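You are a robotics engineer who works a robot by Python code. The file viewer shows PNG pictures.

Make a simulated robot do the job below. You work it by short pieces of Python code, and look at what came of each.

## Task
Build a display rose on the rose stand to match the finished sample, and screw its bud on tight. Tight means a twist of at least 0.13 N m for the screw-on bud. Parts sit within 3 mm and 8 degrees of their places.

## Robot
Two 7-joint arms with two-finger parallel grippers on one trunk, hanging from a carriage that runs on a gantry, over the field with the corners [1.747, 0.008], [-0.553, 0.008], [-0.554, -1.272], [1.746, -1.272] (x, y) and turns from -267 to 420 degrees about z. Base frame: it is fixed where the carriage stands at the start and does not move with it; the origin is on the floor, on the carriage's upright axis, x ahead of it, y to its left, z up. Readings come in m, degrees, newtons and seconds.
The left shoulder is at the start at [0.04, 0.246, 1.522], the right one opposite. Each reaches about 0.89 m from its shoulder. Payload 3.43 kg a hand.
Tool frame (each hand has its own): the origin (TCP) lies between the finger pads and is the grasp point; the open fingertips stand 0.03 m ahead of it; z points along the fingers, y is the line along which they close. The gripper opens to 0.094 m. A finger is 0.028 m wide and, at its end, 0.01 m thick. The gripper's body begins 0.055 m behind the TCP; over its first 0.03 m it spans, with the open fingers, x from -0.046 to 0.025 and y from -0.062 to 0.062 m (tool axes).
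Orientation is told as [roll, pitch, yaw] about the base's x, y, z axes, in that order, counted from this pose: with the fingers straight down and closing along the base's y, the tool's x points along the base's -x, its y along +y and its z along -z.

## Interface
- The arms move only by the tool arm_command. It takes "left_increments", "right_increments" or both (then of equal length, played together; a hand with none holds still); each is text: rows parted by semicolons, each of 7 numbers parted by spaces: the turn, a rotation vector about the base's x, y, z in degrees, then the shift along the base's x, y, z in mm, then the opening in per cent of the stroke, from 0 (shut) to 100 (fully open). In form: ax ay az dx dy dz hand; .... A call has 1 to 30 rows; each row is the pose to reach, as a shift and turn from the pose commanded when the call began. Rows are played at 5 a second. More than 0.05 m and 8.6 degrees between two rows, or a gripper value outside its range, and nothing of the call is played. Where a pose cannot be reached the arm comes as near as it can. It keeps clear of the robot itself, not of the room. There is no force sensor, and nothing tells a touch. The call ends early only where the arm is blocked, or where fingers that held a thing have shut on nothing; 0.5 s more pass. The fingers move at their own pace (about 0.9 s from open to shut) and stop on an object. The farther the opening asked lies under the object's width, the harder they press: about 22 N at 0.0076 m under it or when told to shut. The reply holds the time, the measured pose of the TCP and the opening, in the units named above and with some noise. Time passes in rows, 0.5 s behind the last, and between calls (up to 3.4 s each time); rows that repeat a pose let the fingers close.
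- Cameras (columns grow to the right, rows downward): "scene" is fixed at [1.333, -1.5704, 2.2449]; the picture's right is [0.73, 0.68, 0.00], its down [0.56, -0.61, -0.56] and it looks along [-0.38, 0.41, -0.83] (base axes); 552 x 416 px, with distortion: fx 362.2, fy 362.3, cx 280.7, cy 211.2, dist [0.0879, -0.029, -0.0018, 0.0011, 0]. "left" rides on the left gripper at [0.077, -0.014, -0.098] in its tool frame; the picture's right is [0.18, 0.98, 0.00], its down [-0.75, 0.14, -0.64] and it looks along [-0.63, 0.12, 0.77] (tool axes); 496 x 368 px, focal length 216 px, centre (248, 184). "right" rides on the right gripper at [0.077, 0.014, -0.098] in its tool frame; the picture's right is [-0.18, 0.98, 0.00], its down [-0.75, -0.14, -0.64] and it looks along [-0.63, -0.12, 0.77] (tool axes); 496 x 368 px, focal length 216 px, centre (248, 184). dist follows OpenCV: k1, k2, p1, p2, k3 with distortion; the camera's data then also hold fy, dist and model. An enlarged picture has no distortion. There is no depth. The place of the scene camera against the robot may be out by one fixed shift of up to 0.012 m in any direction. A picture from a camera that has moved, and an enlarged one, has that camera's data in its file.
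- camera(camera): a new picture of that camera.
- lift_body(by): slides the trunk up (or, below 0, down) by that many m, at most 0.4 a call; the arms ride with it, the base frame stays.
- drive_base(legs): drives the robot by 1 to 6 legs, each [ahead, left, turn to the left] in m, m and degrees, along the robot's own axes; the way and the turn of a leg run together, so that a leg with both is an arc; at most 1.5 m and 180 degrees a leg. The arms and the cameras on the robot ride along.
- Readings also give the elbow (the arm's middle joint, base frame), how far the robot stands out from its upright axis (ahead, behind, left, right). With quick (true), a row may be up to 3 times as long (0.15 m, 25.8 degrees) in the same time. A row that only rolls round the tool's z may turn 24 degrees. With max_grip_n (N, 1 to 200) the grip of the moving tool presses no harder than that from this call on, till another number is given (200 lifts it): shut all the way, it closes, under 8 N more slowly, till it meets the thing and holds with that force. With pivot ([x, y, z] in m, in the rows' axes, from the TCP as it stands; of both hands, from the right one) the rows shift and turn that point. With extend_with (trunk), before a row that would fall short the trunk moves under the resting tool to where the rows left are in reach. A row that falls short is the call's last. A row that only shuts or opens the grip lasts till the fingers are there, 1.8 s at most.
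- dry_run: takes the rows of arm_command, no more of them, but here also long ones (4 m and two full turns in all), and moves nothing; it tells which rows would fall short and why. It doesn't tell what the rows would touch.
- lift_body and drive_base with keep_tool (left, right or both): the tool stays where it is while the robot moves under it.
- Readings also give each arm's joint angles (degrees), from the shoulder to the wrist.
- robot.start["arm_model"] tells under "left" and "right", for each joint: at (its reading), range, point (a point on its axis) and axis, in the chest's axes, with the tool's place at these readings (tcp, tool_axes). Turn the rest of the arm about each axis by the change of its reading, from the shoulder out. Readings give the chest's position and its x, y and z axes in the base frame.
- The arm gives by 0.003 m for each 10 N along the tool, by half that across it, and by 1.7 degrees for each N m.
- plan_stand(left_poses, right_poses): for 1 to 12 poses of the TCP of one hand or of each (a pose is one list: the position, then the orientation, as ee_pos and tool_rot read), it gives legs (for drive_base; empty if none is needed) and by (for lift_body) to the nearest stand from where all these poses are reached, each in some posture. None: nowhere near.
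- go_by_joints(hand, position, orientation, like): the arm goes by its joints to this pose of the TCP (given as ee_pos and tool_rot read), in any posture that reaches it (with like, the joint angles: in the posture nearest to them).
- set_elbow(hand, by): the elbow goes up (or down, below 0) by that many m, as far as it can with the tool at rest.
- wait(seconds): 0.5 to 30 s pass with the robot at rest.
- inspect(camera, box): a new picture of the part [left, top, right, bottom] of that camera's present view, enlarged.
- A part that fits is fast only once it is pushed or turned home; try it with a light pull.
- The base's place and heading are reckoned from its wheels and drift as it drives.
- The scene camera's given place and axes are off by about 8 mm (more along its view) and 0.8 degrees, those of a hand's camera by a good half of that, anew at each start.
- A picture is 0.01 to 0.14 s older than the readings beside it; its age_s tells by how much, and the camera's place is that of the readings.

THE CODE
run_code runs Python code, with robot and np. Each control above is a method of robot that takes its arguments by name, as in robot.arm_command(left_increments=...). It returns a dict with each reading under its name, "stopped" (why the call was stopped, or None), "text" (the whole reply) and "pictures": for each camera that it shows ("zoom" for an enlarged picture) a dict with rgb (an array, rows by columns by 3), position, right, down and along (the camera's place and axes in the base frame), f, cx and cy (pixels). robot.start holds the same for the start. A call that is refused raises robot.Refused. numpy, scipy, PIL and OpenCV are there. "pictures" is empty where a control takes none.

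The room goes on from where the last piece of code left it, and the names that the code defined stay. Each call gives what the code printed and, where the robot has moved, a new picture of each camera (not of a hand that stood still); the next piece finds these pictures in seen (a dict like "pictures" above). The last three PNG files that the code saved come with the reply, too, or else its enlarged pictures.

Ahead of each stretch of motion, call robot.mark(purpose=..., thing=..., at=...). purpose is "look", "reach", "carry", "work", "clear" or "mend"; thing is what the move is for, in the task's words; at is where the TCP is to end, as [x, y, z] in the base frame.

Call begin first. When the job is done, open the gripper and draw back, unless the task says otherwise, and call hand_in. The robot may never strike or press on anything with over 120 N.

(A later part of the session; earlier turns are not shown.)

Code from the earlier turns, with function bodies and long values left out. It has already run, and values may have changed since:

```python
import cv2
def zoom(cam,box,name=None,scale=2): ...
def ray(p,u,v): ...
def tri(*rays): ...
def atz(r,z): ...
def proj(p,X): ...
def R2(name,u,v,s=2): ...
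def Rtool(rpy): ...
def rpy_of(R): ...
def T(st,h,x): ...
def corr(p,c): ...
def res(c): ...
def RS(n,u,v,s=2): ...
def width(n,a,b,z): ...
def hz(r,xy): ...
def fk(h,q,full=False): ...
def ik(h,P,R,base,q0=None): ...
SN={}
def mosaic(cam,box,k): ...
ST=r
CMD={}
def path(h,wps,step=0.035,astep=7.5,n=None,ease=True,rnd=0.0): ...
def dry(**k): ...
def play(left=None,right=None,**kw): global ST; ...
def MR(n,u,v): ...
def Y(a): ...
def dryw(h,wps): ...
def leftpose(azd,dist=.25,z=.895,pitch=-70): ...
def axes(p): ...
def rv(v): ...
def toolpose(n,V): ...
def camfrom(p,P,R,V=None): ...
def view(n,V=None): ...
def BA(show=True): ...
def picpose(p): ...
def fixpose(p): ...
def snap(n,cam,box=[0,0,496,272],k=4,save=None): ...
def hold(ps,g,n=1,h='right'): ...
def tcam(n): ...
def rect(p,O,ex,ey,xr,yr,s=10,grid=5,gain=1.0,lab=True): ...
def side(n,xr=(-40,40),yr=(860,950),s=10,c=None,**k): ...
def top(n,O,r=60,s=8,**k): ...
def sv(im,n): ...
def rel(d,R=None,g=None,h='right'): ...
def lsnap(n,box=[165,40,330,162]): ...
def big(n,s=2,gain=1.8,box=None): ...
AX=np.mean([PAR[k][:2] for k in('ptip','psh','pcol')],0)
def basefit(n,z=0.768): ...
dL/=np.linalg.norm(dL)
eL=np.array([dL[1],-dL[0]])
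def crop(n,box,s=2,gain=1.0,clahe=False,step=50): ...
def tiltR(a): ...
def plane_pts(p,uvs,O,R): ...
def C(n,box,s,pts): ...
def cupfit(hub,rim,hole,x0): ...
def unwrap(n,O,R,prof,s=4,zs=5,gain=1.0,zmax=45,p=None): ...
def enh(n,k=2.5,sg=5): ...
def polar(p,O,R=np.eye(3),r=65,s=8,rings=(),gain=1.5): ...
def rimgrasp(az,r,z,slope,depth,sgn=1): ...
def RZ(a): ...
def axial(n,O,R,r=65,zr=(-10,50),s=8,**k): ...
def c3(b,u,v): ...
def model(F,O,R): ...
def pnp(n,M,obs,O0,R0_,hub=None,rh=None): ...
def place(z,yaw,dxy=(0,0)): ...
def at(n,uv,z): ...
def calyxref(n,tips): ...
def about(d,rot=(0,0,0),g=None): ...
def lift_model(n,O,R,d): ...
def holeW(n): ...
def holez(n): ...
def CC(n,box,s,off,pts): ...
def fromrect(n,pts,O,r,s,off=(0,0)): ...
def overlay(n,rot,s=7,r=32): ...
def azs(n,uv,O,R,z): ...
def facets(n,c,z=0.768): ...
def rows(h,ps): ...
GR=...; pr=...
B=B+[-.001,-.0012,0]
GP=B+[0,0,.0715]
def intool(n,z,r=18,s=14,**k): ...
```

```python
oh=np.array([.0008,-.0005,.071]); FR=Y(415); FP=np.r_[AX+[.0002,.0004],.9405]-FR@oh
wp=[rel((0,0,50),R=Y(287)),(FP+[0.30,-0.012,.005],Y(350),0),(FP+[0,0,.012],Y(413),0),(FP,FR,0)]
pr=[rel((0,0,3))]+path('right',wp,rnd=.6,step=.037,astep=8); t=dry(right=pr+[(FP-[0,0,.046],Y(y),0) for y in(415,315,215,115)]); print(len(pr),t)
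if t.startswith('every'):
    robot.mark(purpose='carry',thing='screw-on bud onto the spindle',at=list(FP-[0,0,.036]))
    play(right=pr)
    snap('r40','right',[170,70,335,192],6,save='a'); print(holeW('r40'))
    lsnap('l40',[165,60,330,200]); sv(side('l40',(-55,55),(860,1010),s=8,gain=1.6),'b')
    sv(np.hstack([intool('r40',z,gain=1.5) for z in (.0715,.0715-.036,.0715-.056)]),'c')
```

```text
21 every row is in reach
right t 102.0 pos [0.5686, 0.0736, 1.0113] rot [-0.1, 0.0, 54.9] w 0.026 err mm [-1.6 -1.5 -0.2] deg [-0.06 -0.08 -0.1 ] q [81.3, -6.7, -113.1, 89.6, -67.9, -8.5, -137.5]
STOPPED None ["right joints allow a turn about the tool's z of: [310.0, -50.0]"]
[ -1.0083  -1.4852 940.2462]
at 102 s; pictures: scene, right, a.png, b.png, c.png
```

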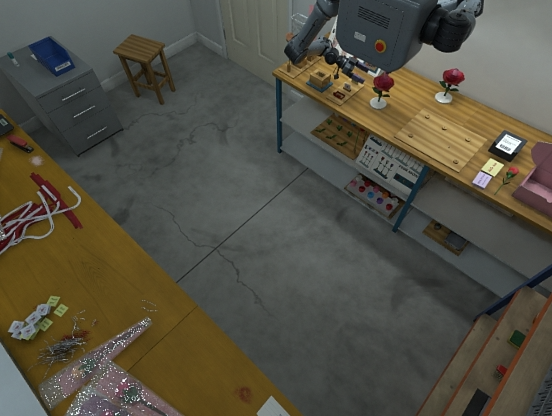

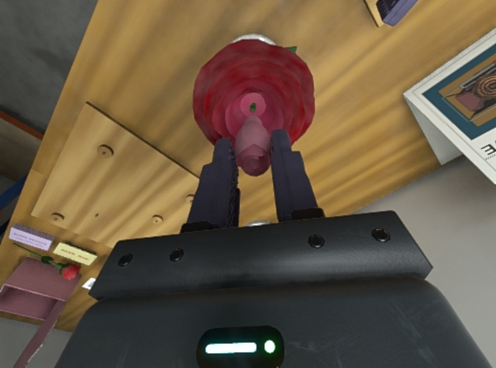

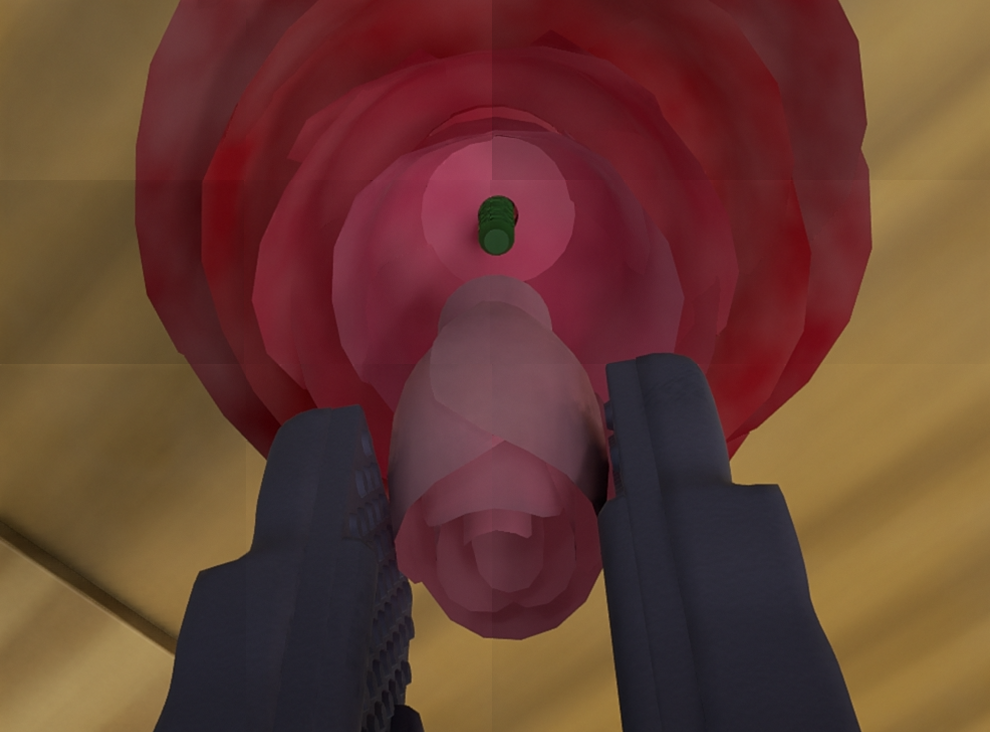

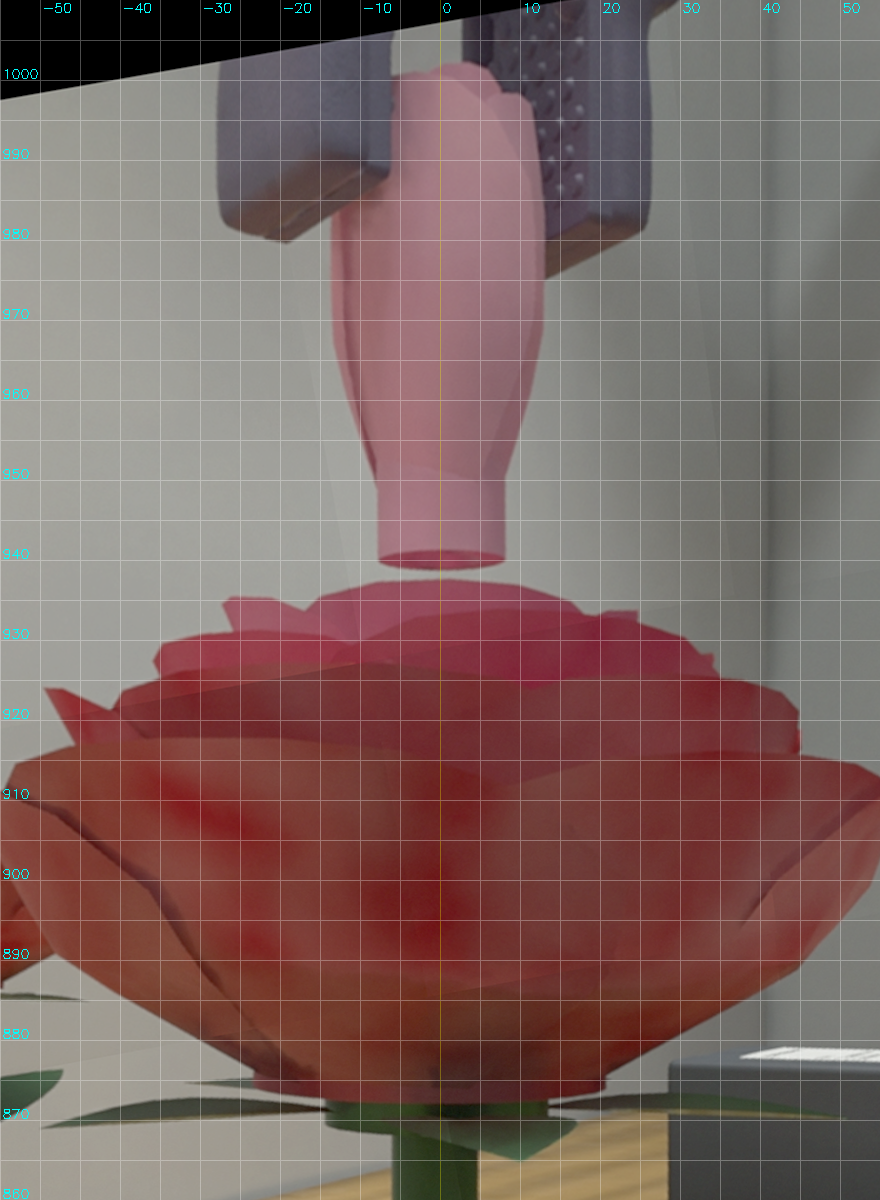

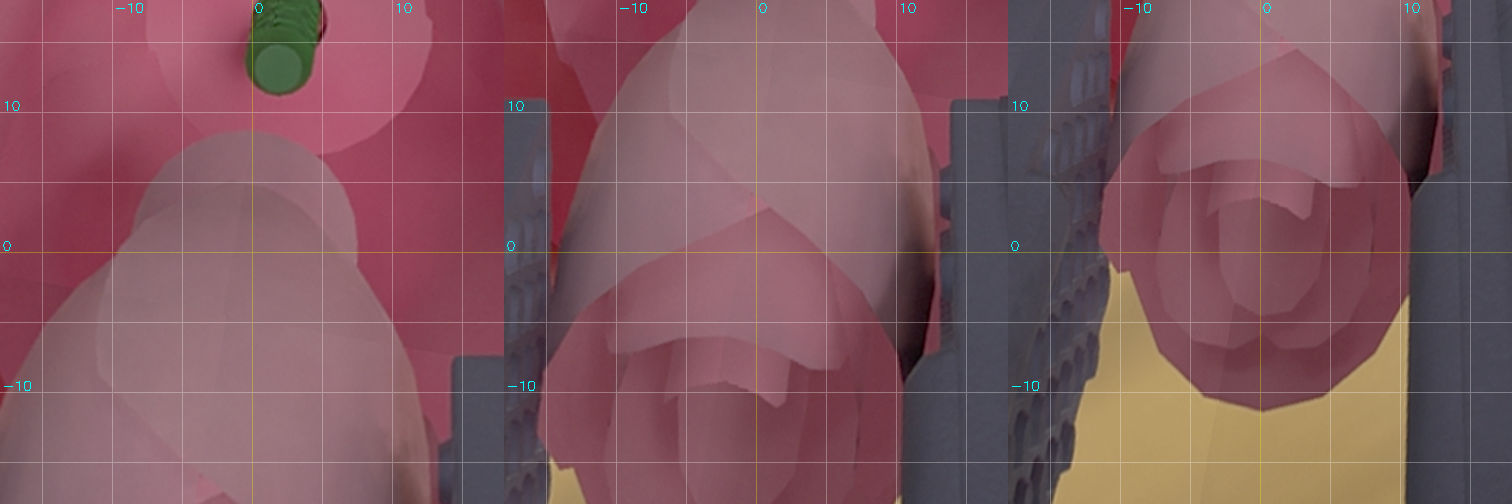

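```python
tt=atz(ray(tcam('r40'),497.5,242),.071+.0345); e=(SN['r40']['Rt']@(oh-tt))[:2]*1000; print(tt,e,e@eL,e@dL)
if np.linalg.norm(e)<2:
    c=-(0.5*(e@eL+0.75)*eL+(e@dL)*dL)*.9
    play(right=[about((c[0],c[1],z)) for z in (-6,-16,-25,-30,-32)])
    snap('r41','right',[170,70,335,192],6,save='a'); print(holeW('r41'))
    lsnap('l41',[165,60,330,200]); sv(side('l41',(-55,55),(860,1010),s=8,gain=1.6),'b')
    sv(np.hstack([intool('r40',.071+.0458,gain=1.7),intool('r41',.071+.0138,gain=1.7)]),'c')
```

```text
[-0.0002 -0.0001  0.1055] [-0.2998 -1.0517] 0.8301033014609427 -0.7119364681082938
right t 103.3 pos [0.5708, 0.0752, 0.9807] rot [-0.1, -0.1, 54.8] w 0.026 err mm [ 0.3 -0.8  1.2] deg [ 0.02 -0.14 -0.2 ] q [78.3, -7.6, -115.9, 85.6, -65.0, -9.7, -140.1]
STOPPED None ["right joints allow a turn about the tool's z of: [320.0, -50.0]"]
[  0.0729   0.7764 908.6763]
at 103 s; pictures: scene, right, a.png, b.png, c.png
```

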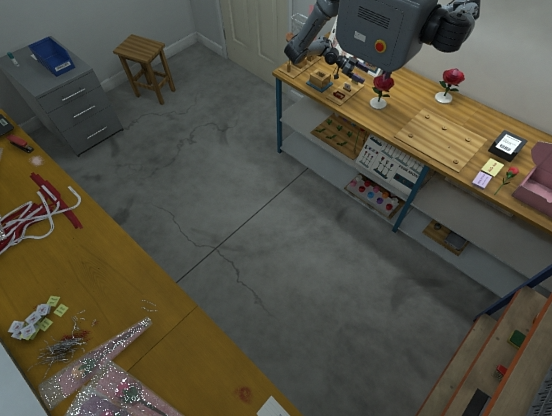

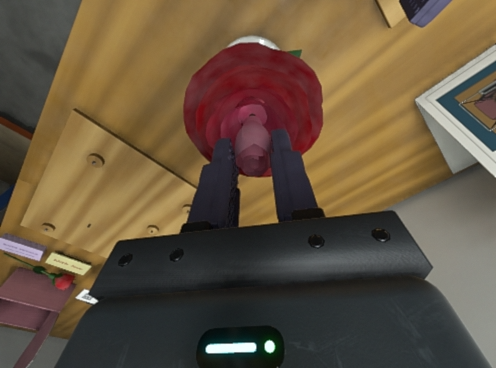

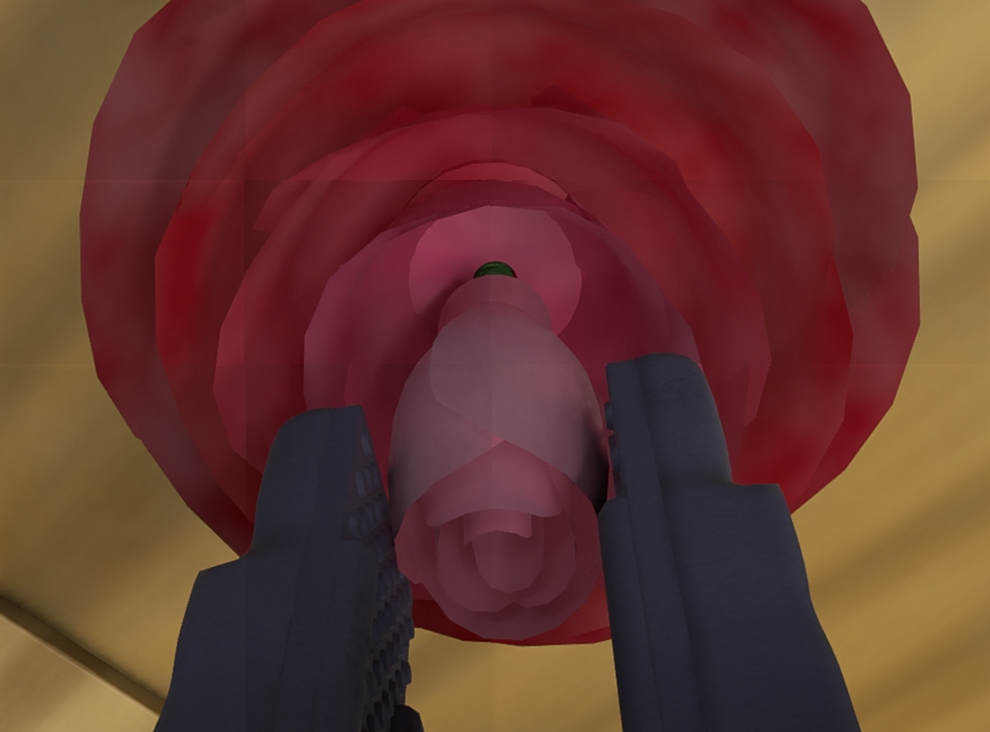

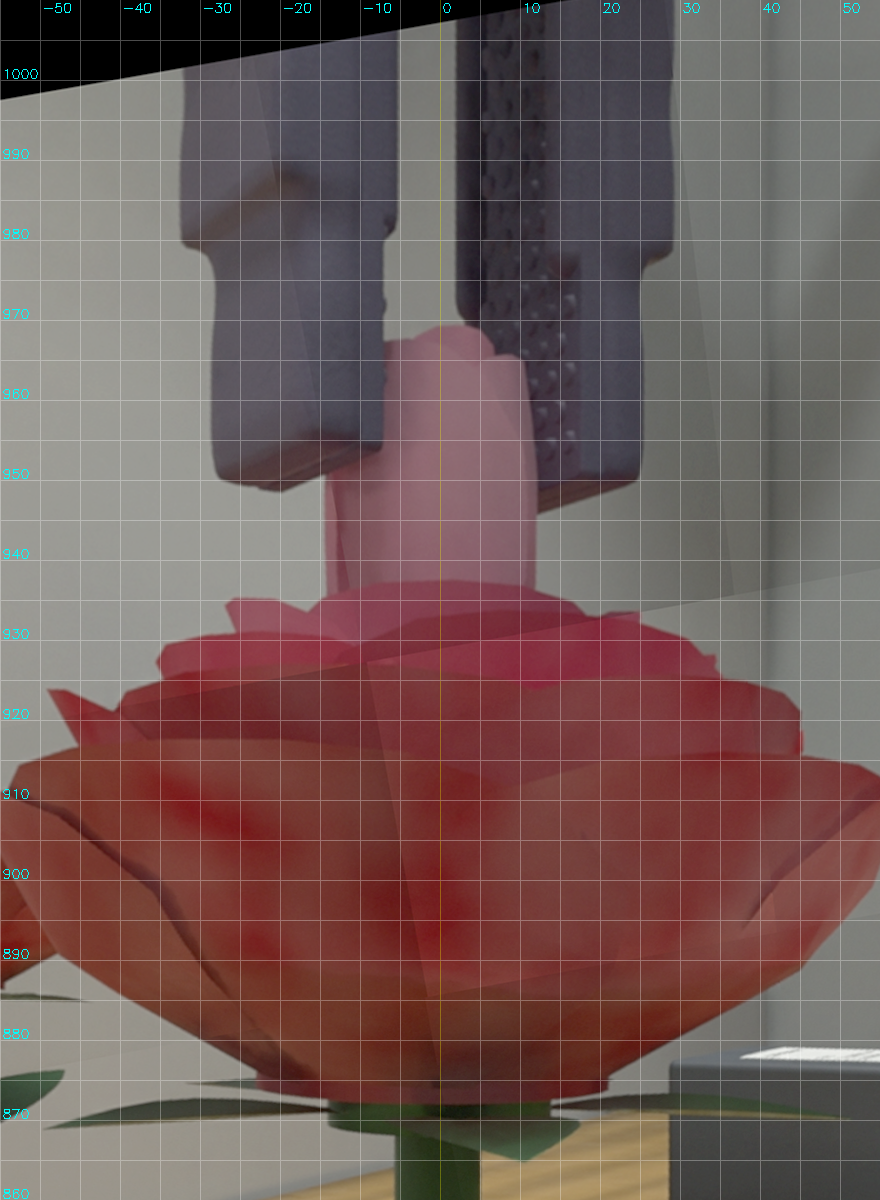

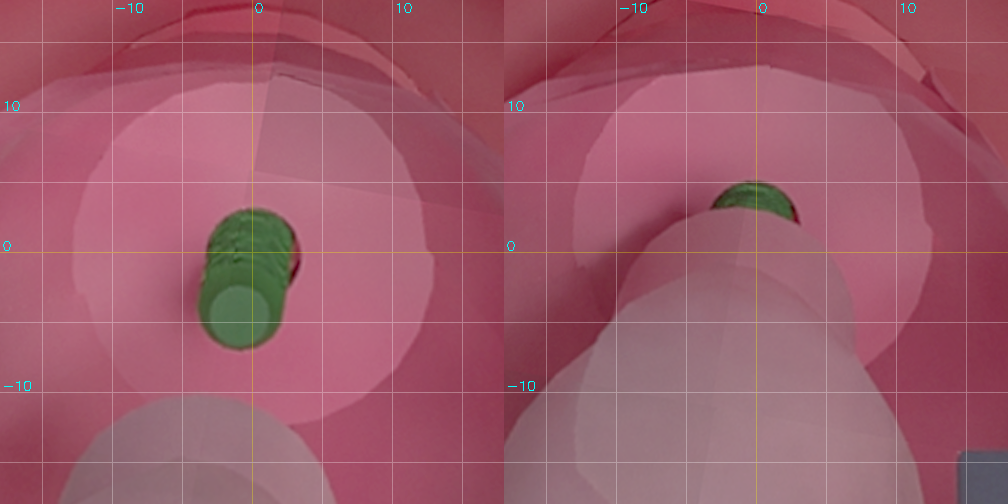

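```python
c=CMD['right'][1]@[.6,0,0]
play(right=[about((c[0],c[1],z)) for z in (-1,-3,-5)])
def look(k):
    snap('r%d'%k,'right',[170,70,335,192],6); print('bud bottom by pose',holeW('r%d'%k),'cmd',(CMD['right'][0]+CMD['right'][1]@oh-[*AX,0])*1000,'rpy',rpy_of(SN['r%d'%k]['Rt']),rpy_of(CMD['right'][1]))
    lsnap('l%d'%k,[165,20,330,200])
    sv(side('l%d'%k,(-65,65),(825,985),s=8,gain=1.6),'b')
    sv(np.hstack([big('r%d'%k,1,1.6),cv2.resize(intool('r%d'%k,.0715-.056,r=26,gain=1.7),(732,732))]),'a')
look(42)
```

```text
right t 104.4 pos [0.5693, 0.0764, 0.9743] rot [-0.1, -0.1, 54.8] w 0.026 err mm [-0.9  0.9 -0.2] deg [ 0.02 -0.14 -0.2 ] q [77.8, -7.8, -116.4, 84.9, -64.5, -9.9, -140.5]
STOPPED None ["right joints allow a turn about the tool's z of: [320.0, -50.0]"]
bud bottom by pose [ -0.8259   1.1941 903.4444] cmd [  0.1408   0.8223 903.5   ] rpy [-0.0538 -0.0698 54.7215] [ 0.  0. 55.]
at 104 s; pictures: scene, right, b.png, a.png
```

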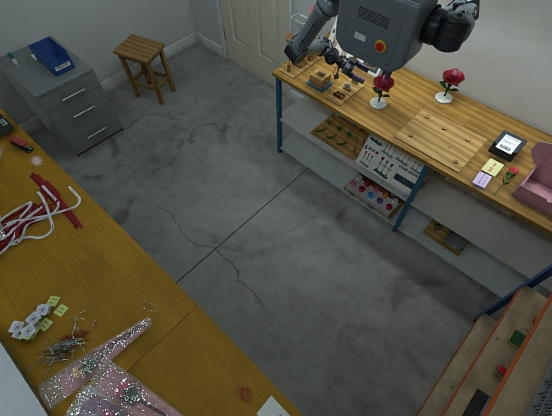

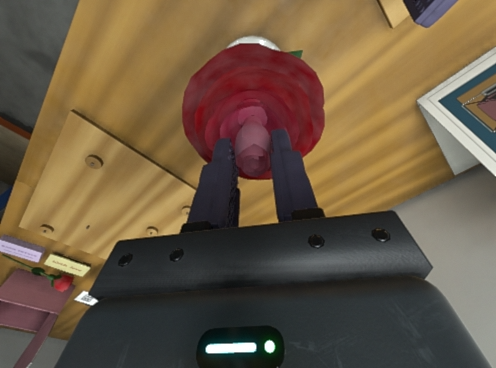

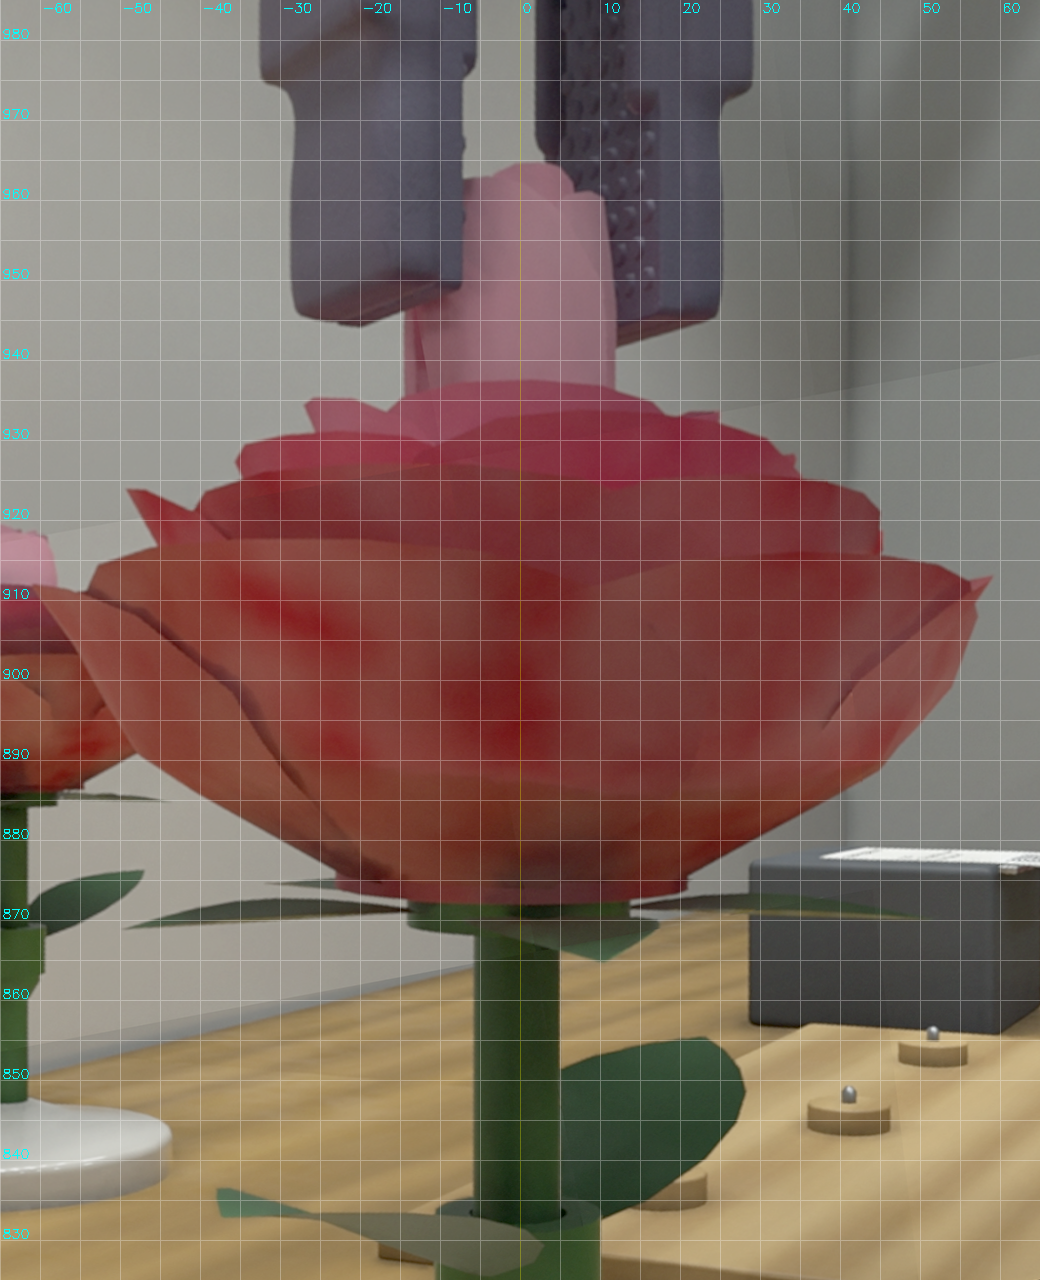

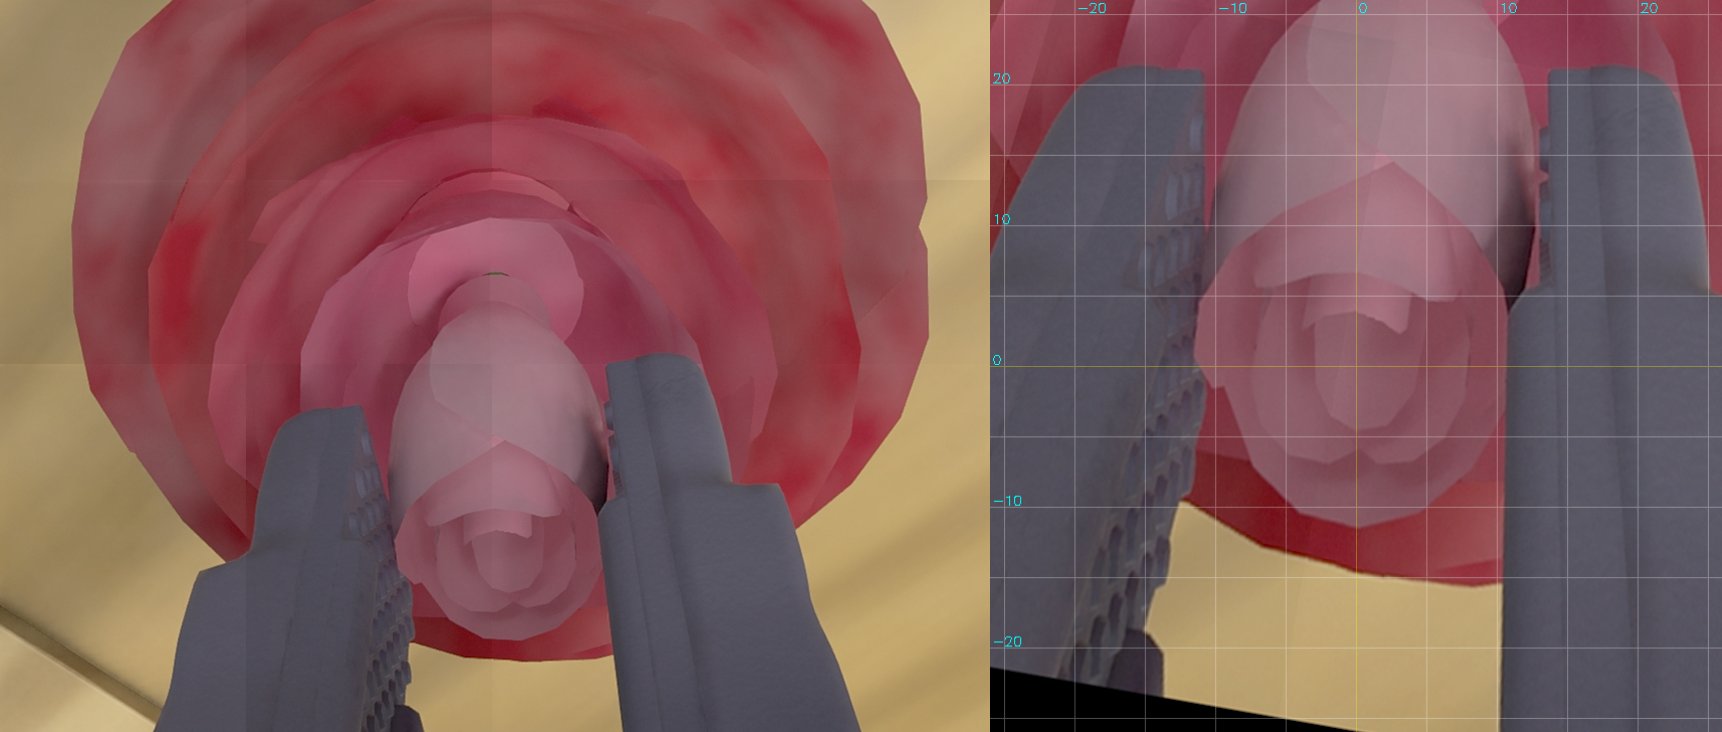

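```python
play(right=[about((0,-.2,z)) for z in (-1.5,-3)])
look(43)
```

```text
right t 105.0 pos [0.5683, 0.0742, 0.9719] rot [-0.1, -0.1, 54.8] w 0.026 err mm [-1.9 -1.1  0.4] deg [ 0.02 -0.14 -0.2 ] q [77.5, -8.0, -116.6, 84.5, -64.2, -10.0, -140.7]
STOPPED None ["right joints allow a turn about the tool's z of: [320.0, -50.0]"]
bud bottom by pose [  0.1037   0.3578 901.2332] cmd [  0.1408   0.6223 900.5   ] rpy [-0.1062 -0.0273 54.838 ] [ 0.  0. 55.]
at 105 s; pictures: scene, b.png, a.png
```

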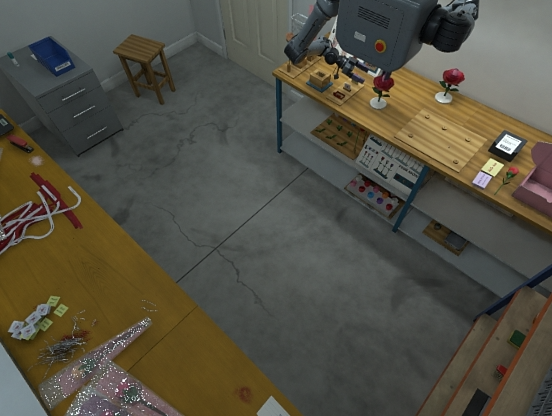

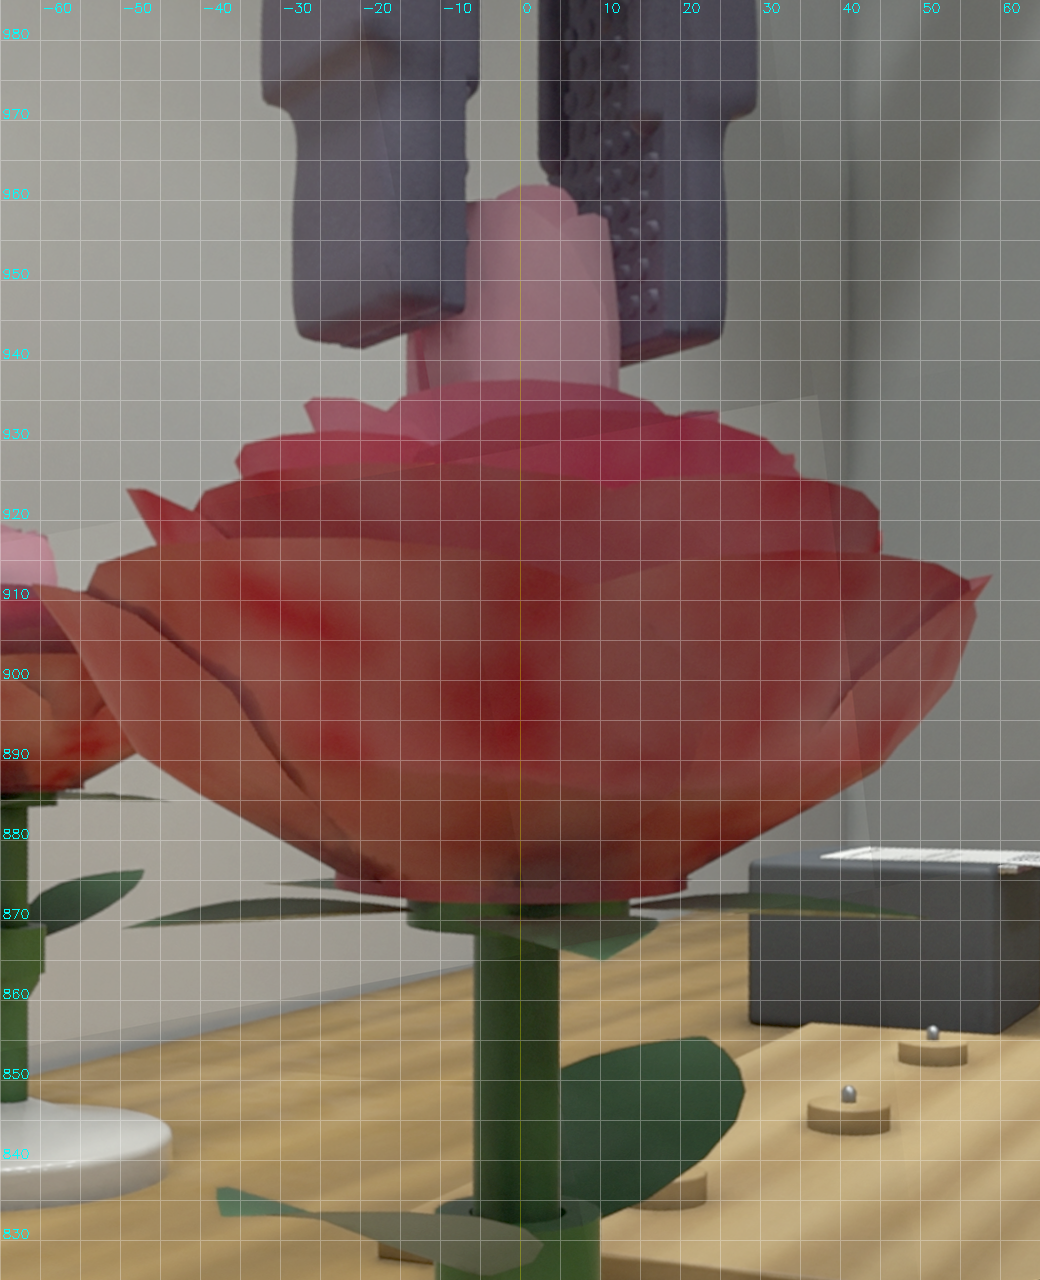

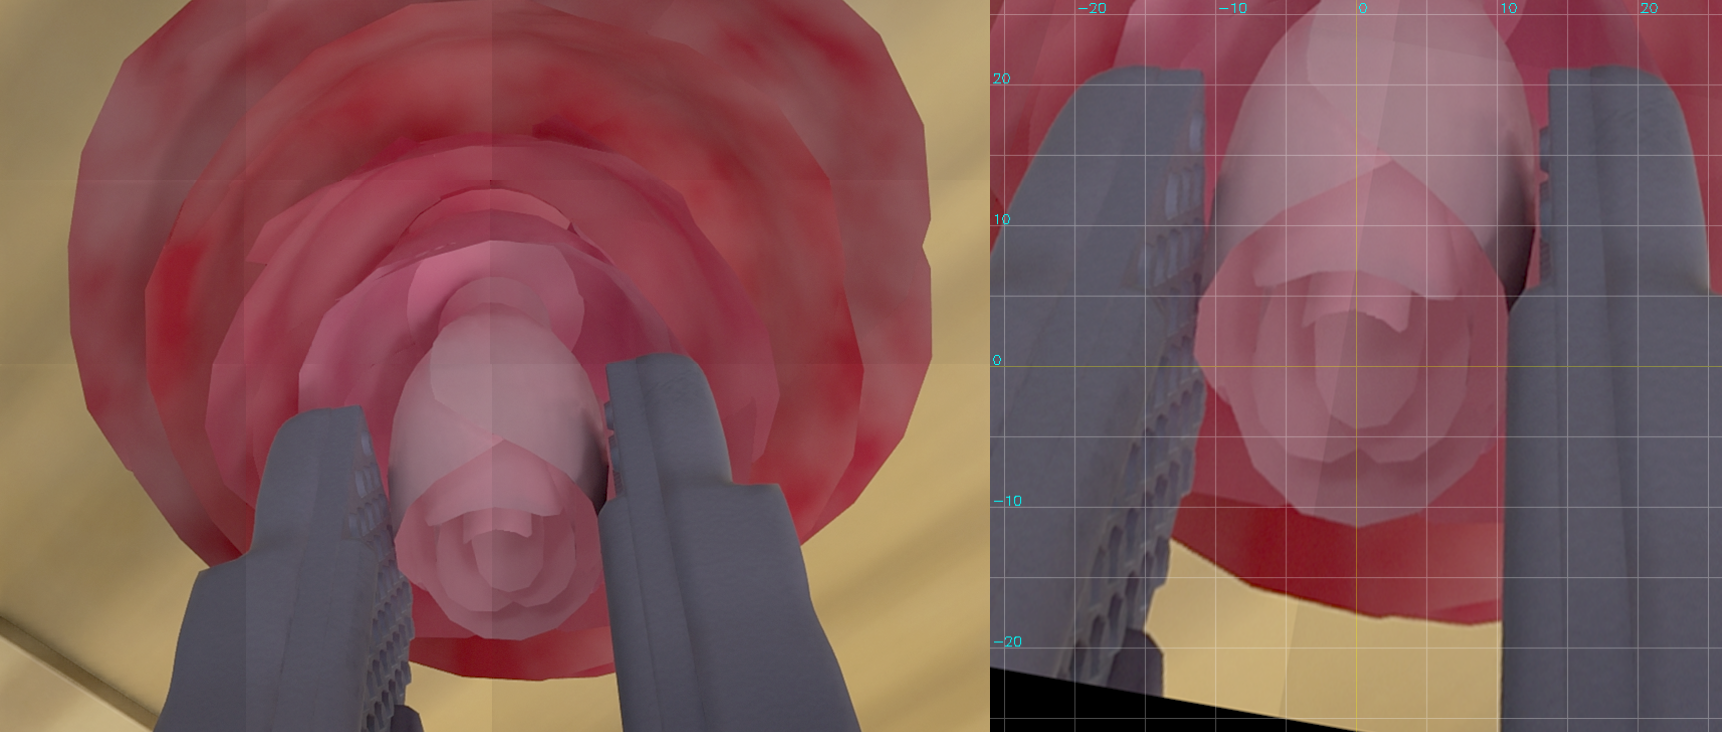

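```python
play(right=[about((0.15,.2,z)) for z in (-1.5,-3)])
look(44)
```

```text
right t 105.5 pos [0.5705, 0.0743, 0.9711] rot [0.0, -0.1, 54.8] w 0.026 err mm [ 0.2 -1.2  2.6] deg [ 0.08 -0.06 -0.2 ] q [77.4, -7.9, -116.7, 84.5, -64.1, -10.1, -140.8]
STOPPED None ["right joints allow a turn about the tool's z of: [320.0, -50.0]"]
bud bottom by pose [ -0.1254   0.5655 900.1945] cmd [  0.2908   0.8223 897.5   ] rpy [-0.0186 -0.0391 54.7949] [ 0.  0. 55.]
at 106 s; pictures: scene, b.png, a.png
```

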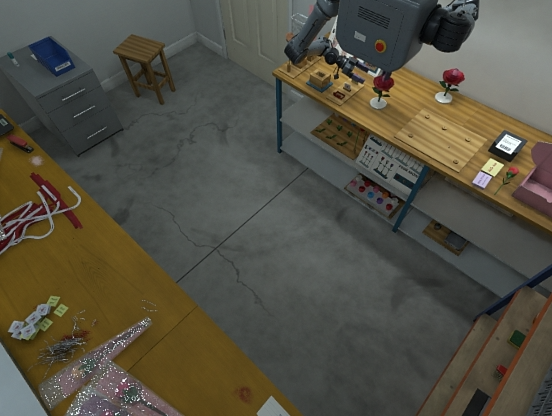

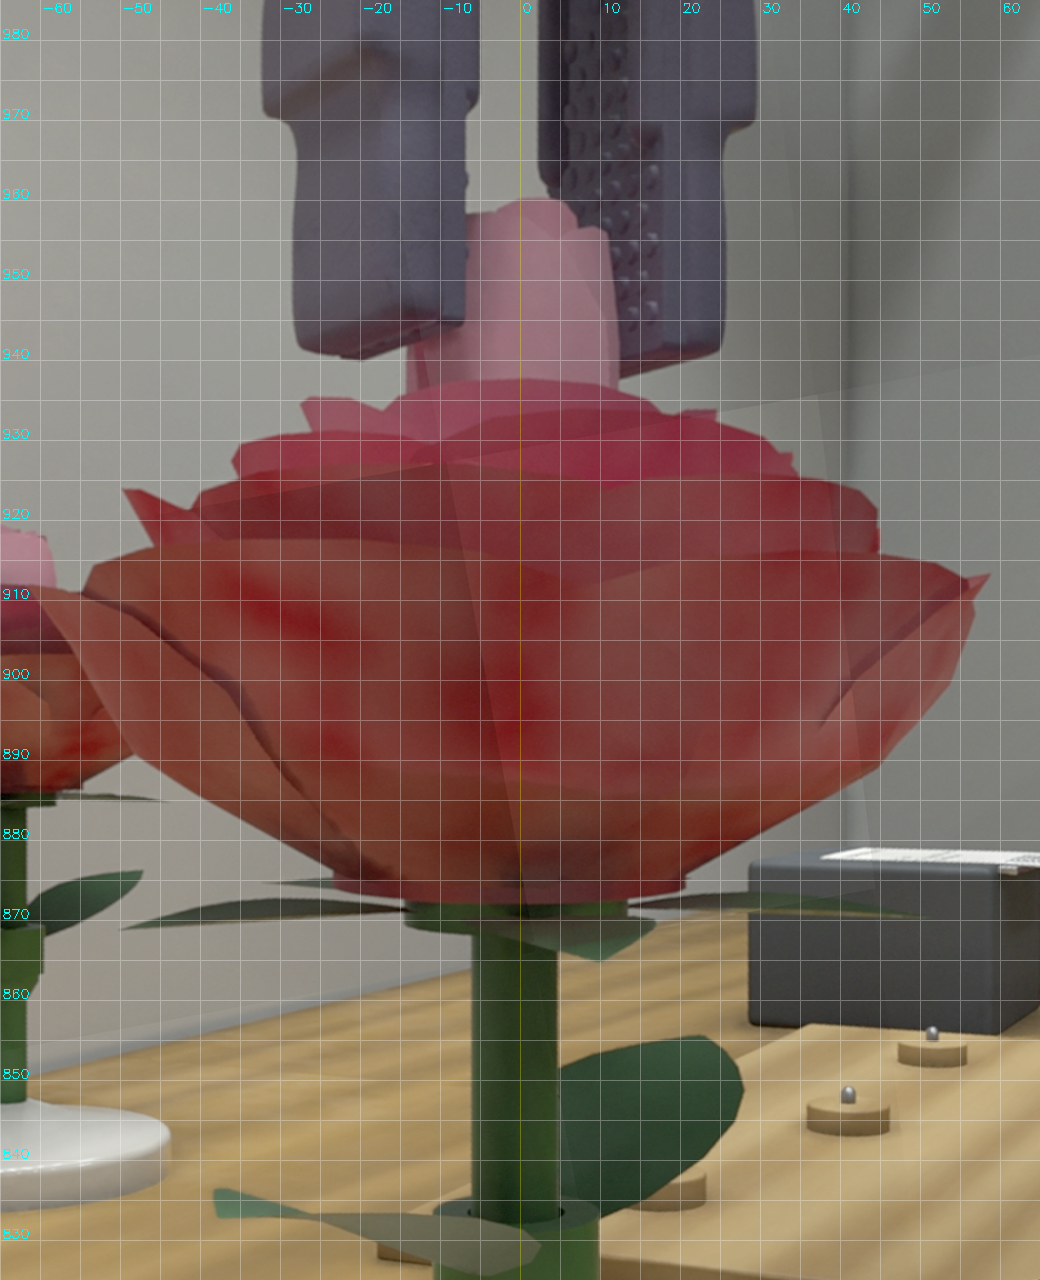

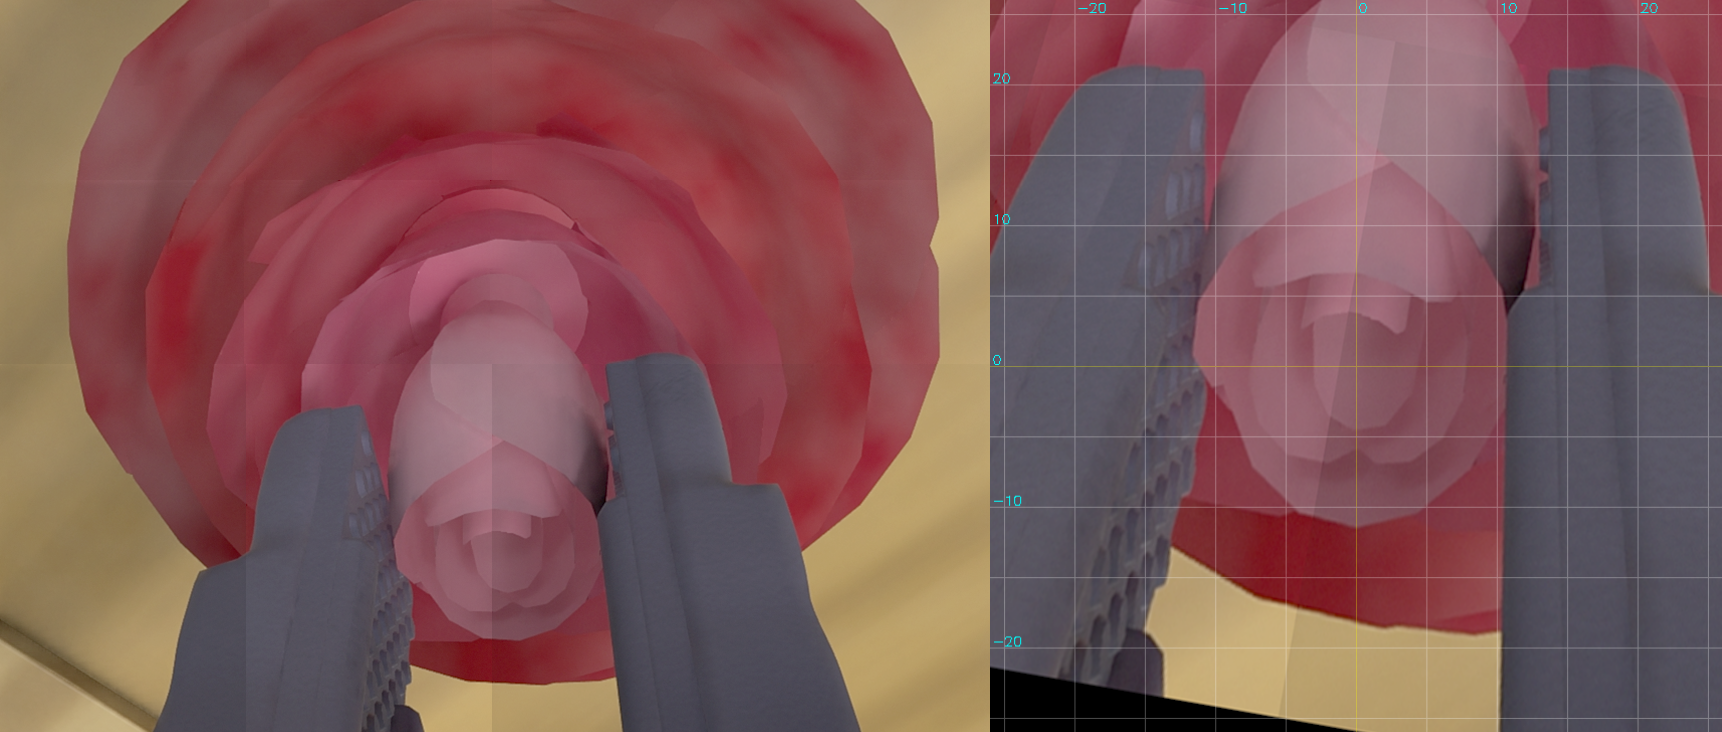

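```python
oh=np.array([.001,-.0002,.071])
def turn(total,dz,step=22,g=None,dxy=(0,0)):
    n=int(np.ceil(abs(total)/step))+1; w=np.ones(n); w[0]=w[-1]=.5; f=np.cumsum(w)/w.sum()
    return [about((dxy[0]*t,dxy[1]*t,dz*t),(0,0,total*t),g) for t in f]
pr=turn(-295,-0.8); t=dry(right=pr); print(len(pr),t)
robot.mark(purpose='work',thing='screw-on bud',at=list(pr[-1][0]))
if t.startswith('every'):
    try:
        play(right=pr); look(45)
    except robot.Refused as e: print('refused',e)
```

```text
15 every row is in reach
right t 109.1 pos [0.5688, 0.0739, 0.9681] rot [0.0, 0.3, 119.5] w 0.0259 err mm [-0.4 -1.4  0.4] deg [-0.26 -0.15 -0.5 ] q [66.0, -4.0, -102.7, 80.8, -75.4, -21.8, 146.2]
STOPPED None ["right joints allow a turn about the tool's z of: [30.0, -340.0]"]
bud bottom by pose [  0.4287   0.4452 897.6771] cmd [ -0.0697   0.8305 896.7   ] rpy [ -0.0742   0.2058 119.449 ] [  0.   0. 120.]
at 109 s; pictures: scene, right, b.png, a.png
```

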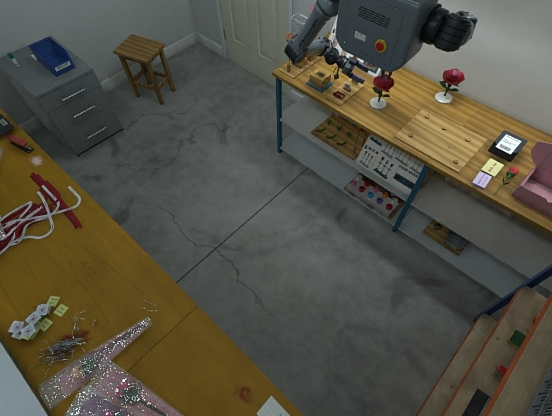

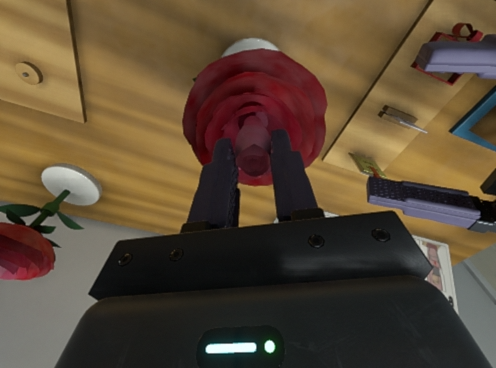

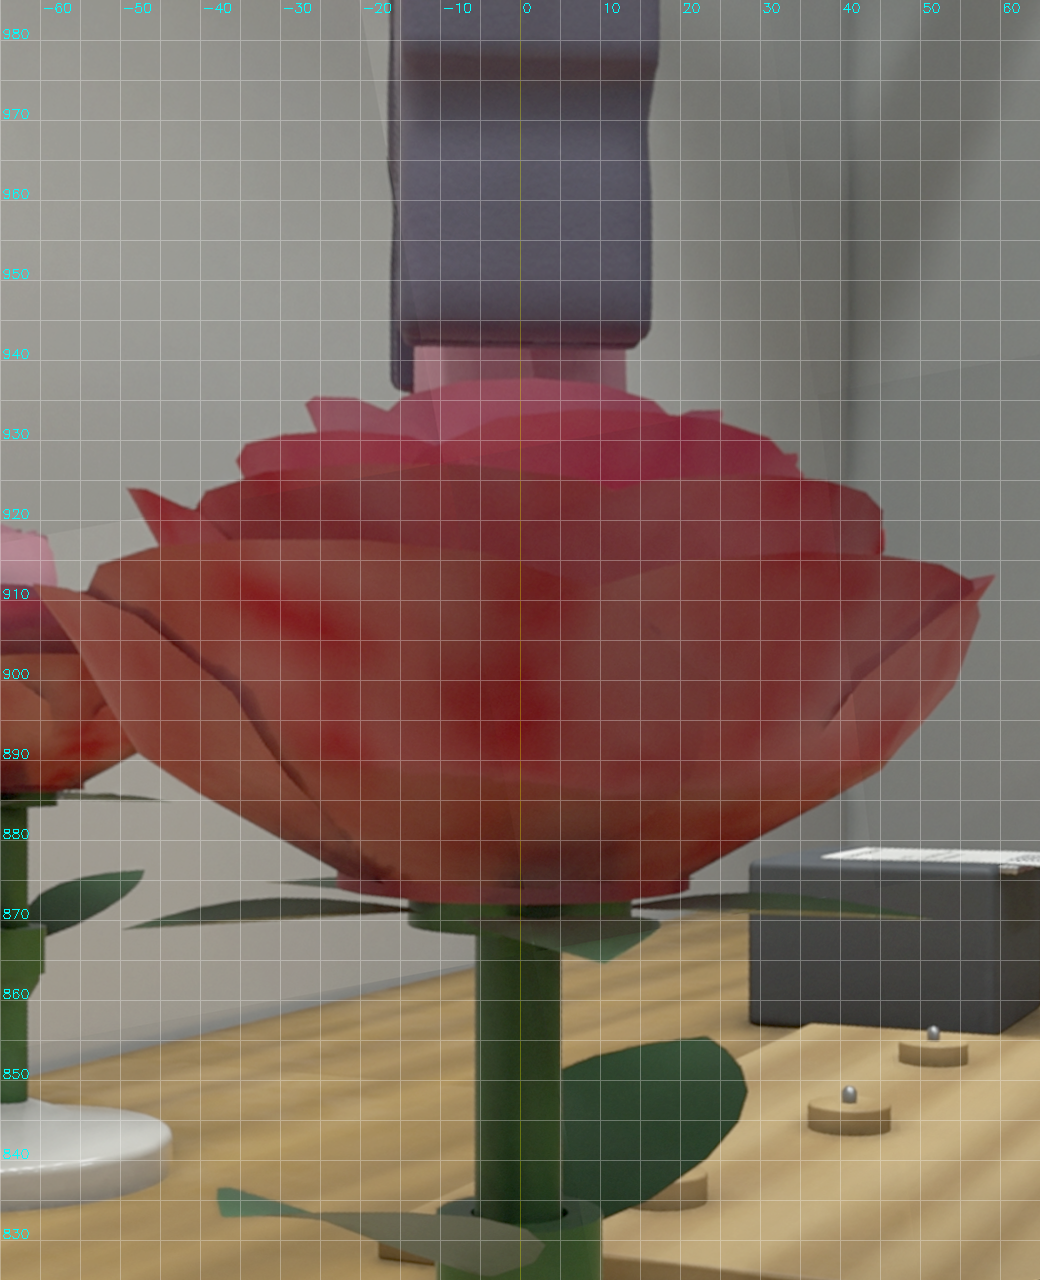

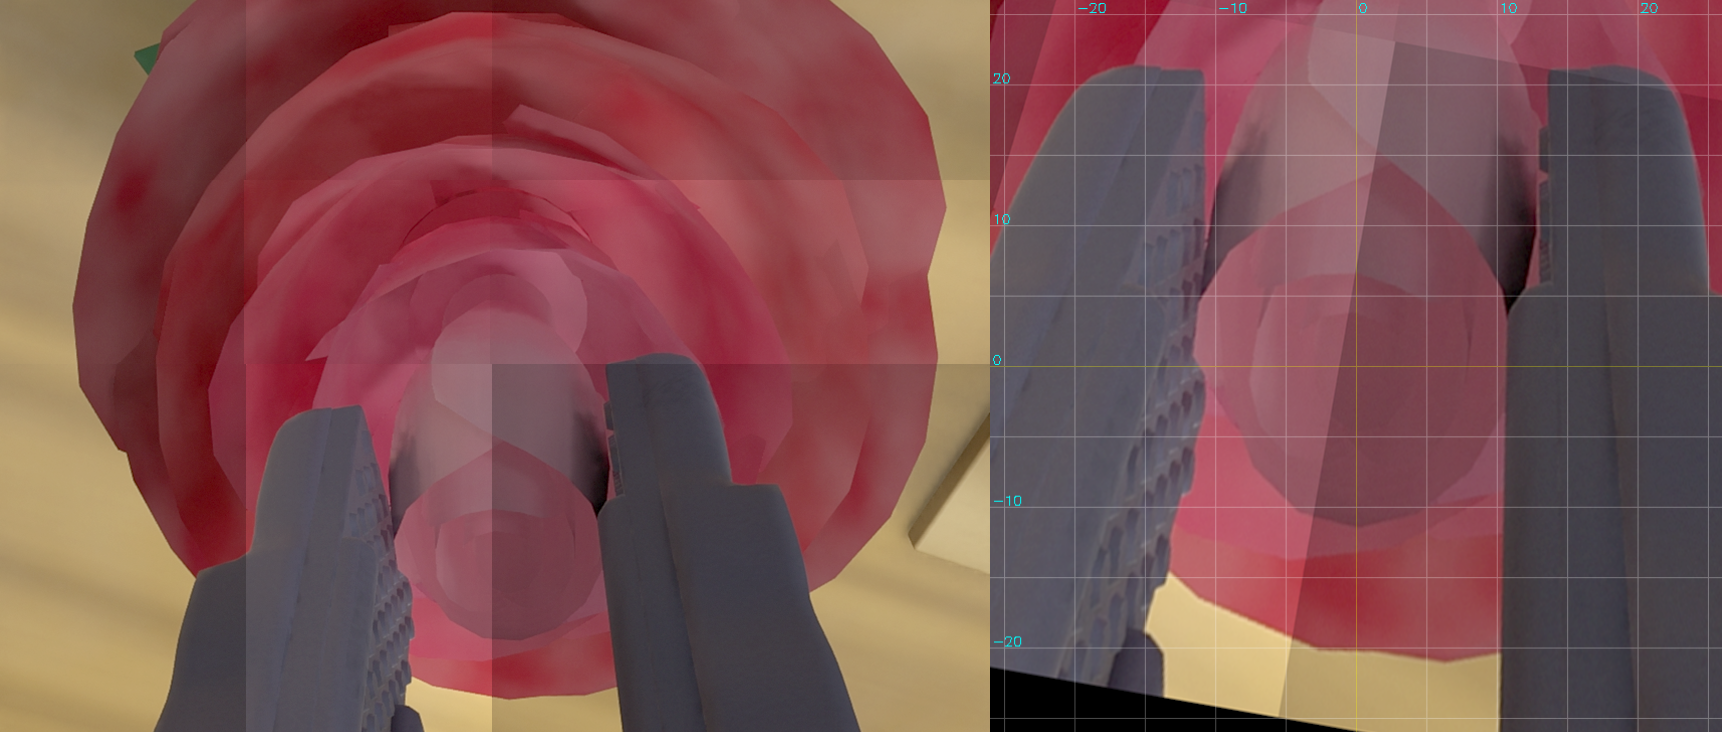

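```python
c=(CMD['right'][1]@oh)[:2]*1000; oh=np.array([0,0,.071])
pr=[rel((0,0,0),g=41)]+turn(300,2.8,g=41,dxy=c); t=dry(right=pr); print(t)
if t.startswith('every'):
    play(right=pr); look(46)
```

```text
every row is in reach
right t 112.9 pos [0.5703, 0.0751, 0.9711] rot [0.1, -0.2, 60.1] w 0.0389 err mm [0.4 0.5 0.6] deg [ 0.22 -0.01  0.1 ] q [82.5, -10.9, -123.7, 85.8, -57.4, -5.2, -141.6]
STOPPED None ["right joints allow a turn about the tool's z of: [330.0, -40.0]"]
bud bottom by pose [  0.6752   1.2345 899.0834] cmd [ -0.0697   0.8305 899.5   ] rpy [ 0.051  -0.0845 60.1079] [ 0.  0. 60.]
at 113 s; pictures: scene, right, b.png, a.png
```

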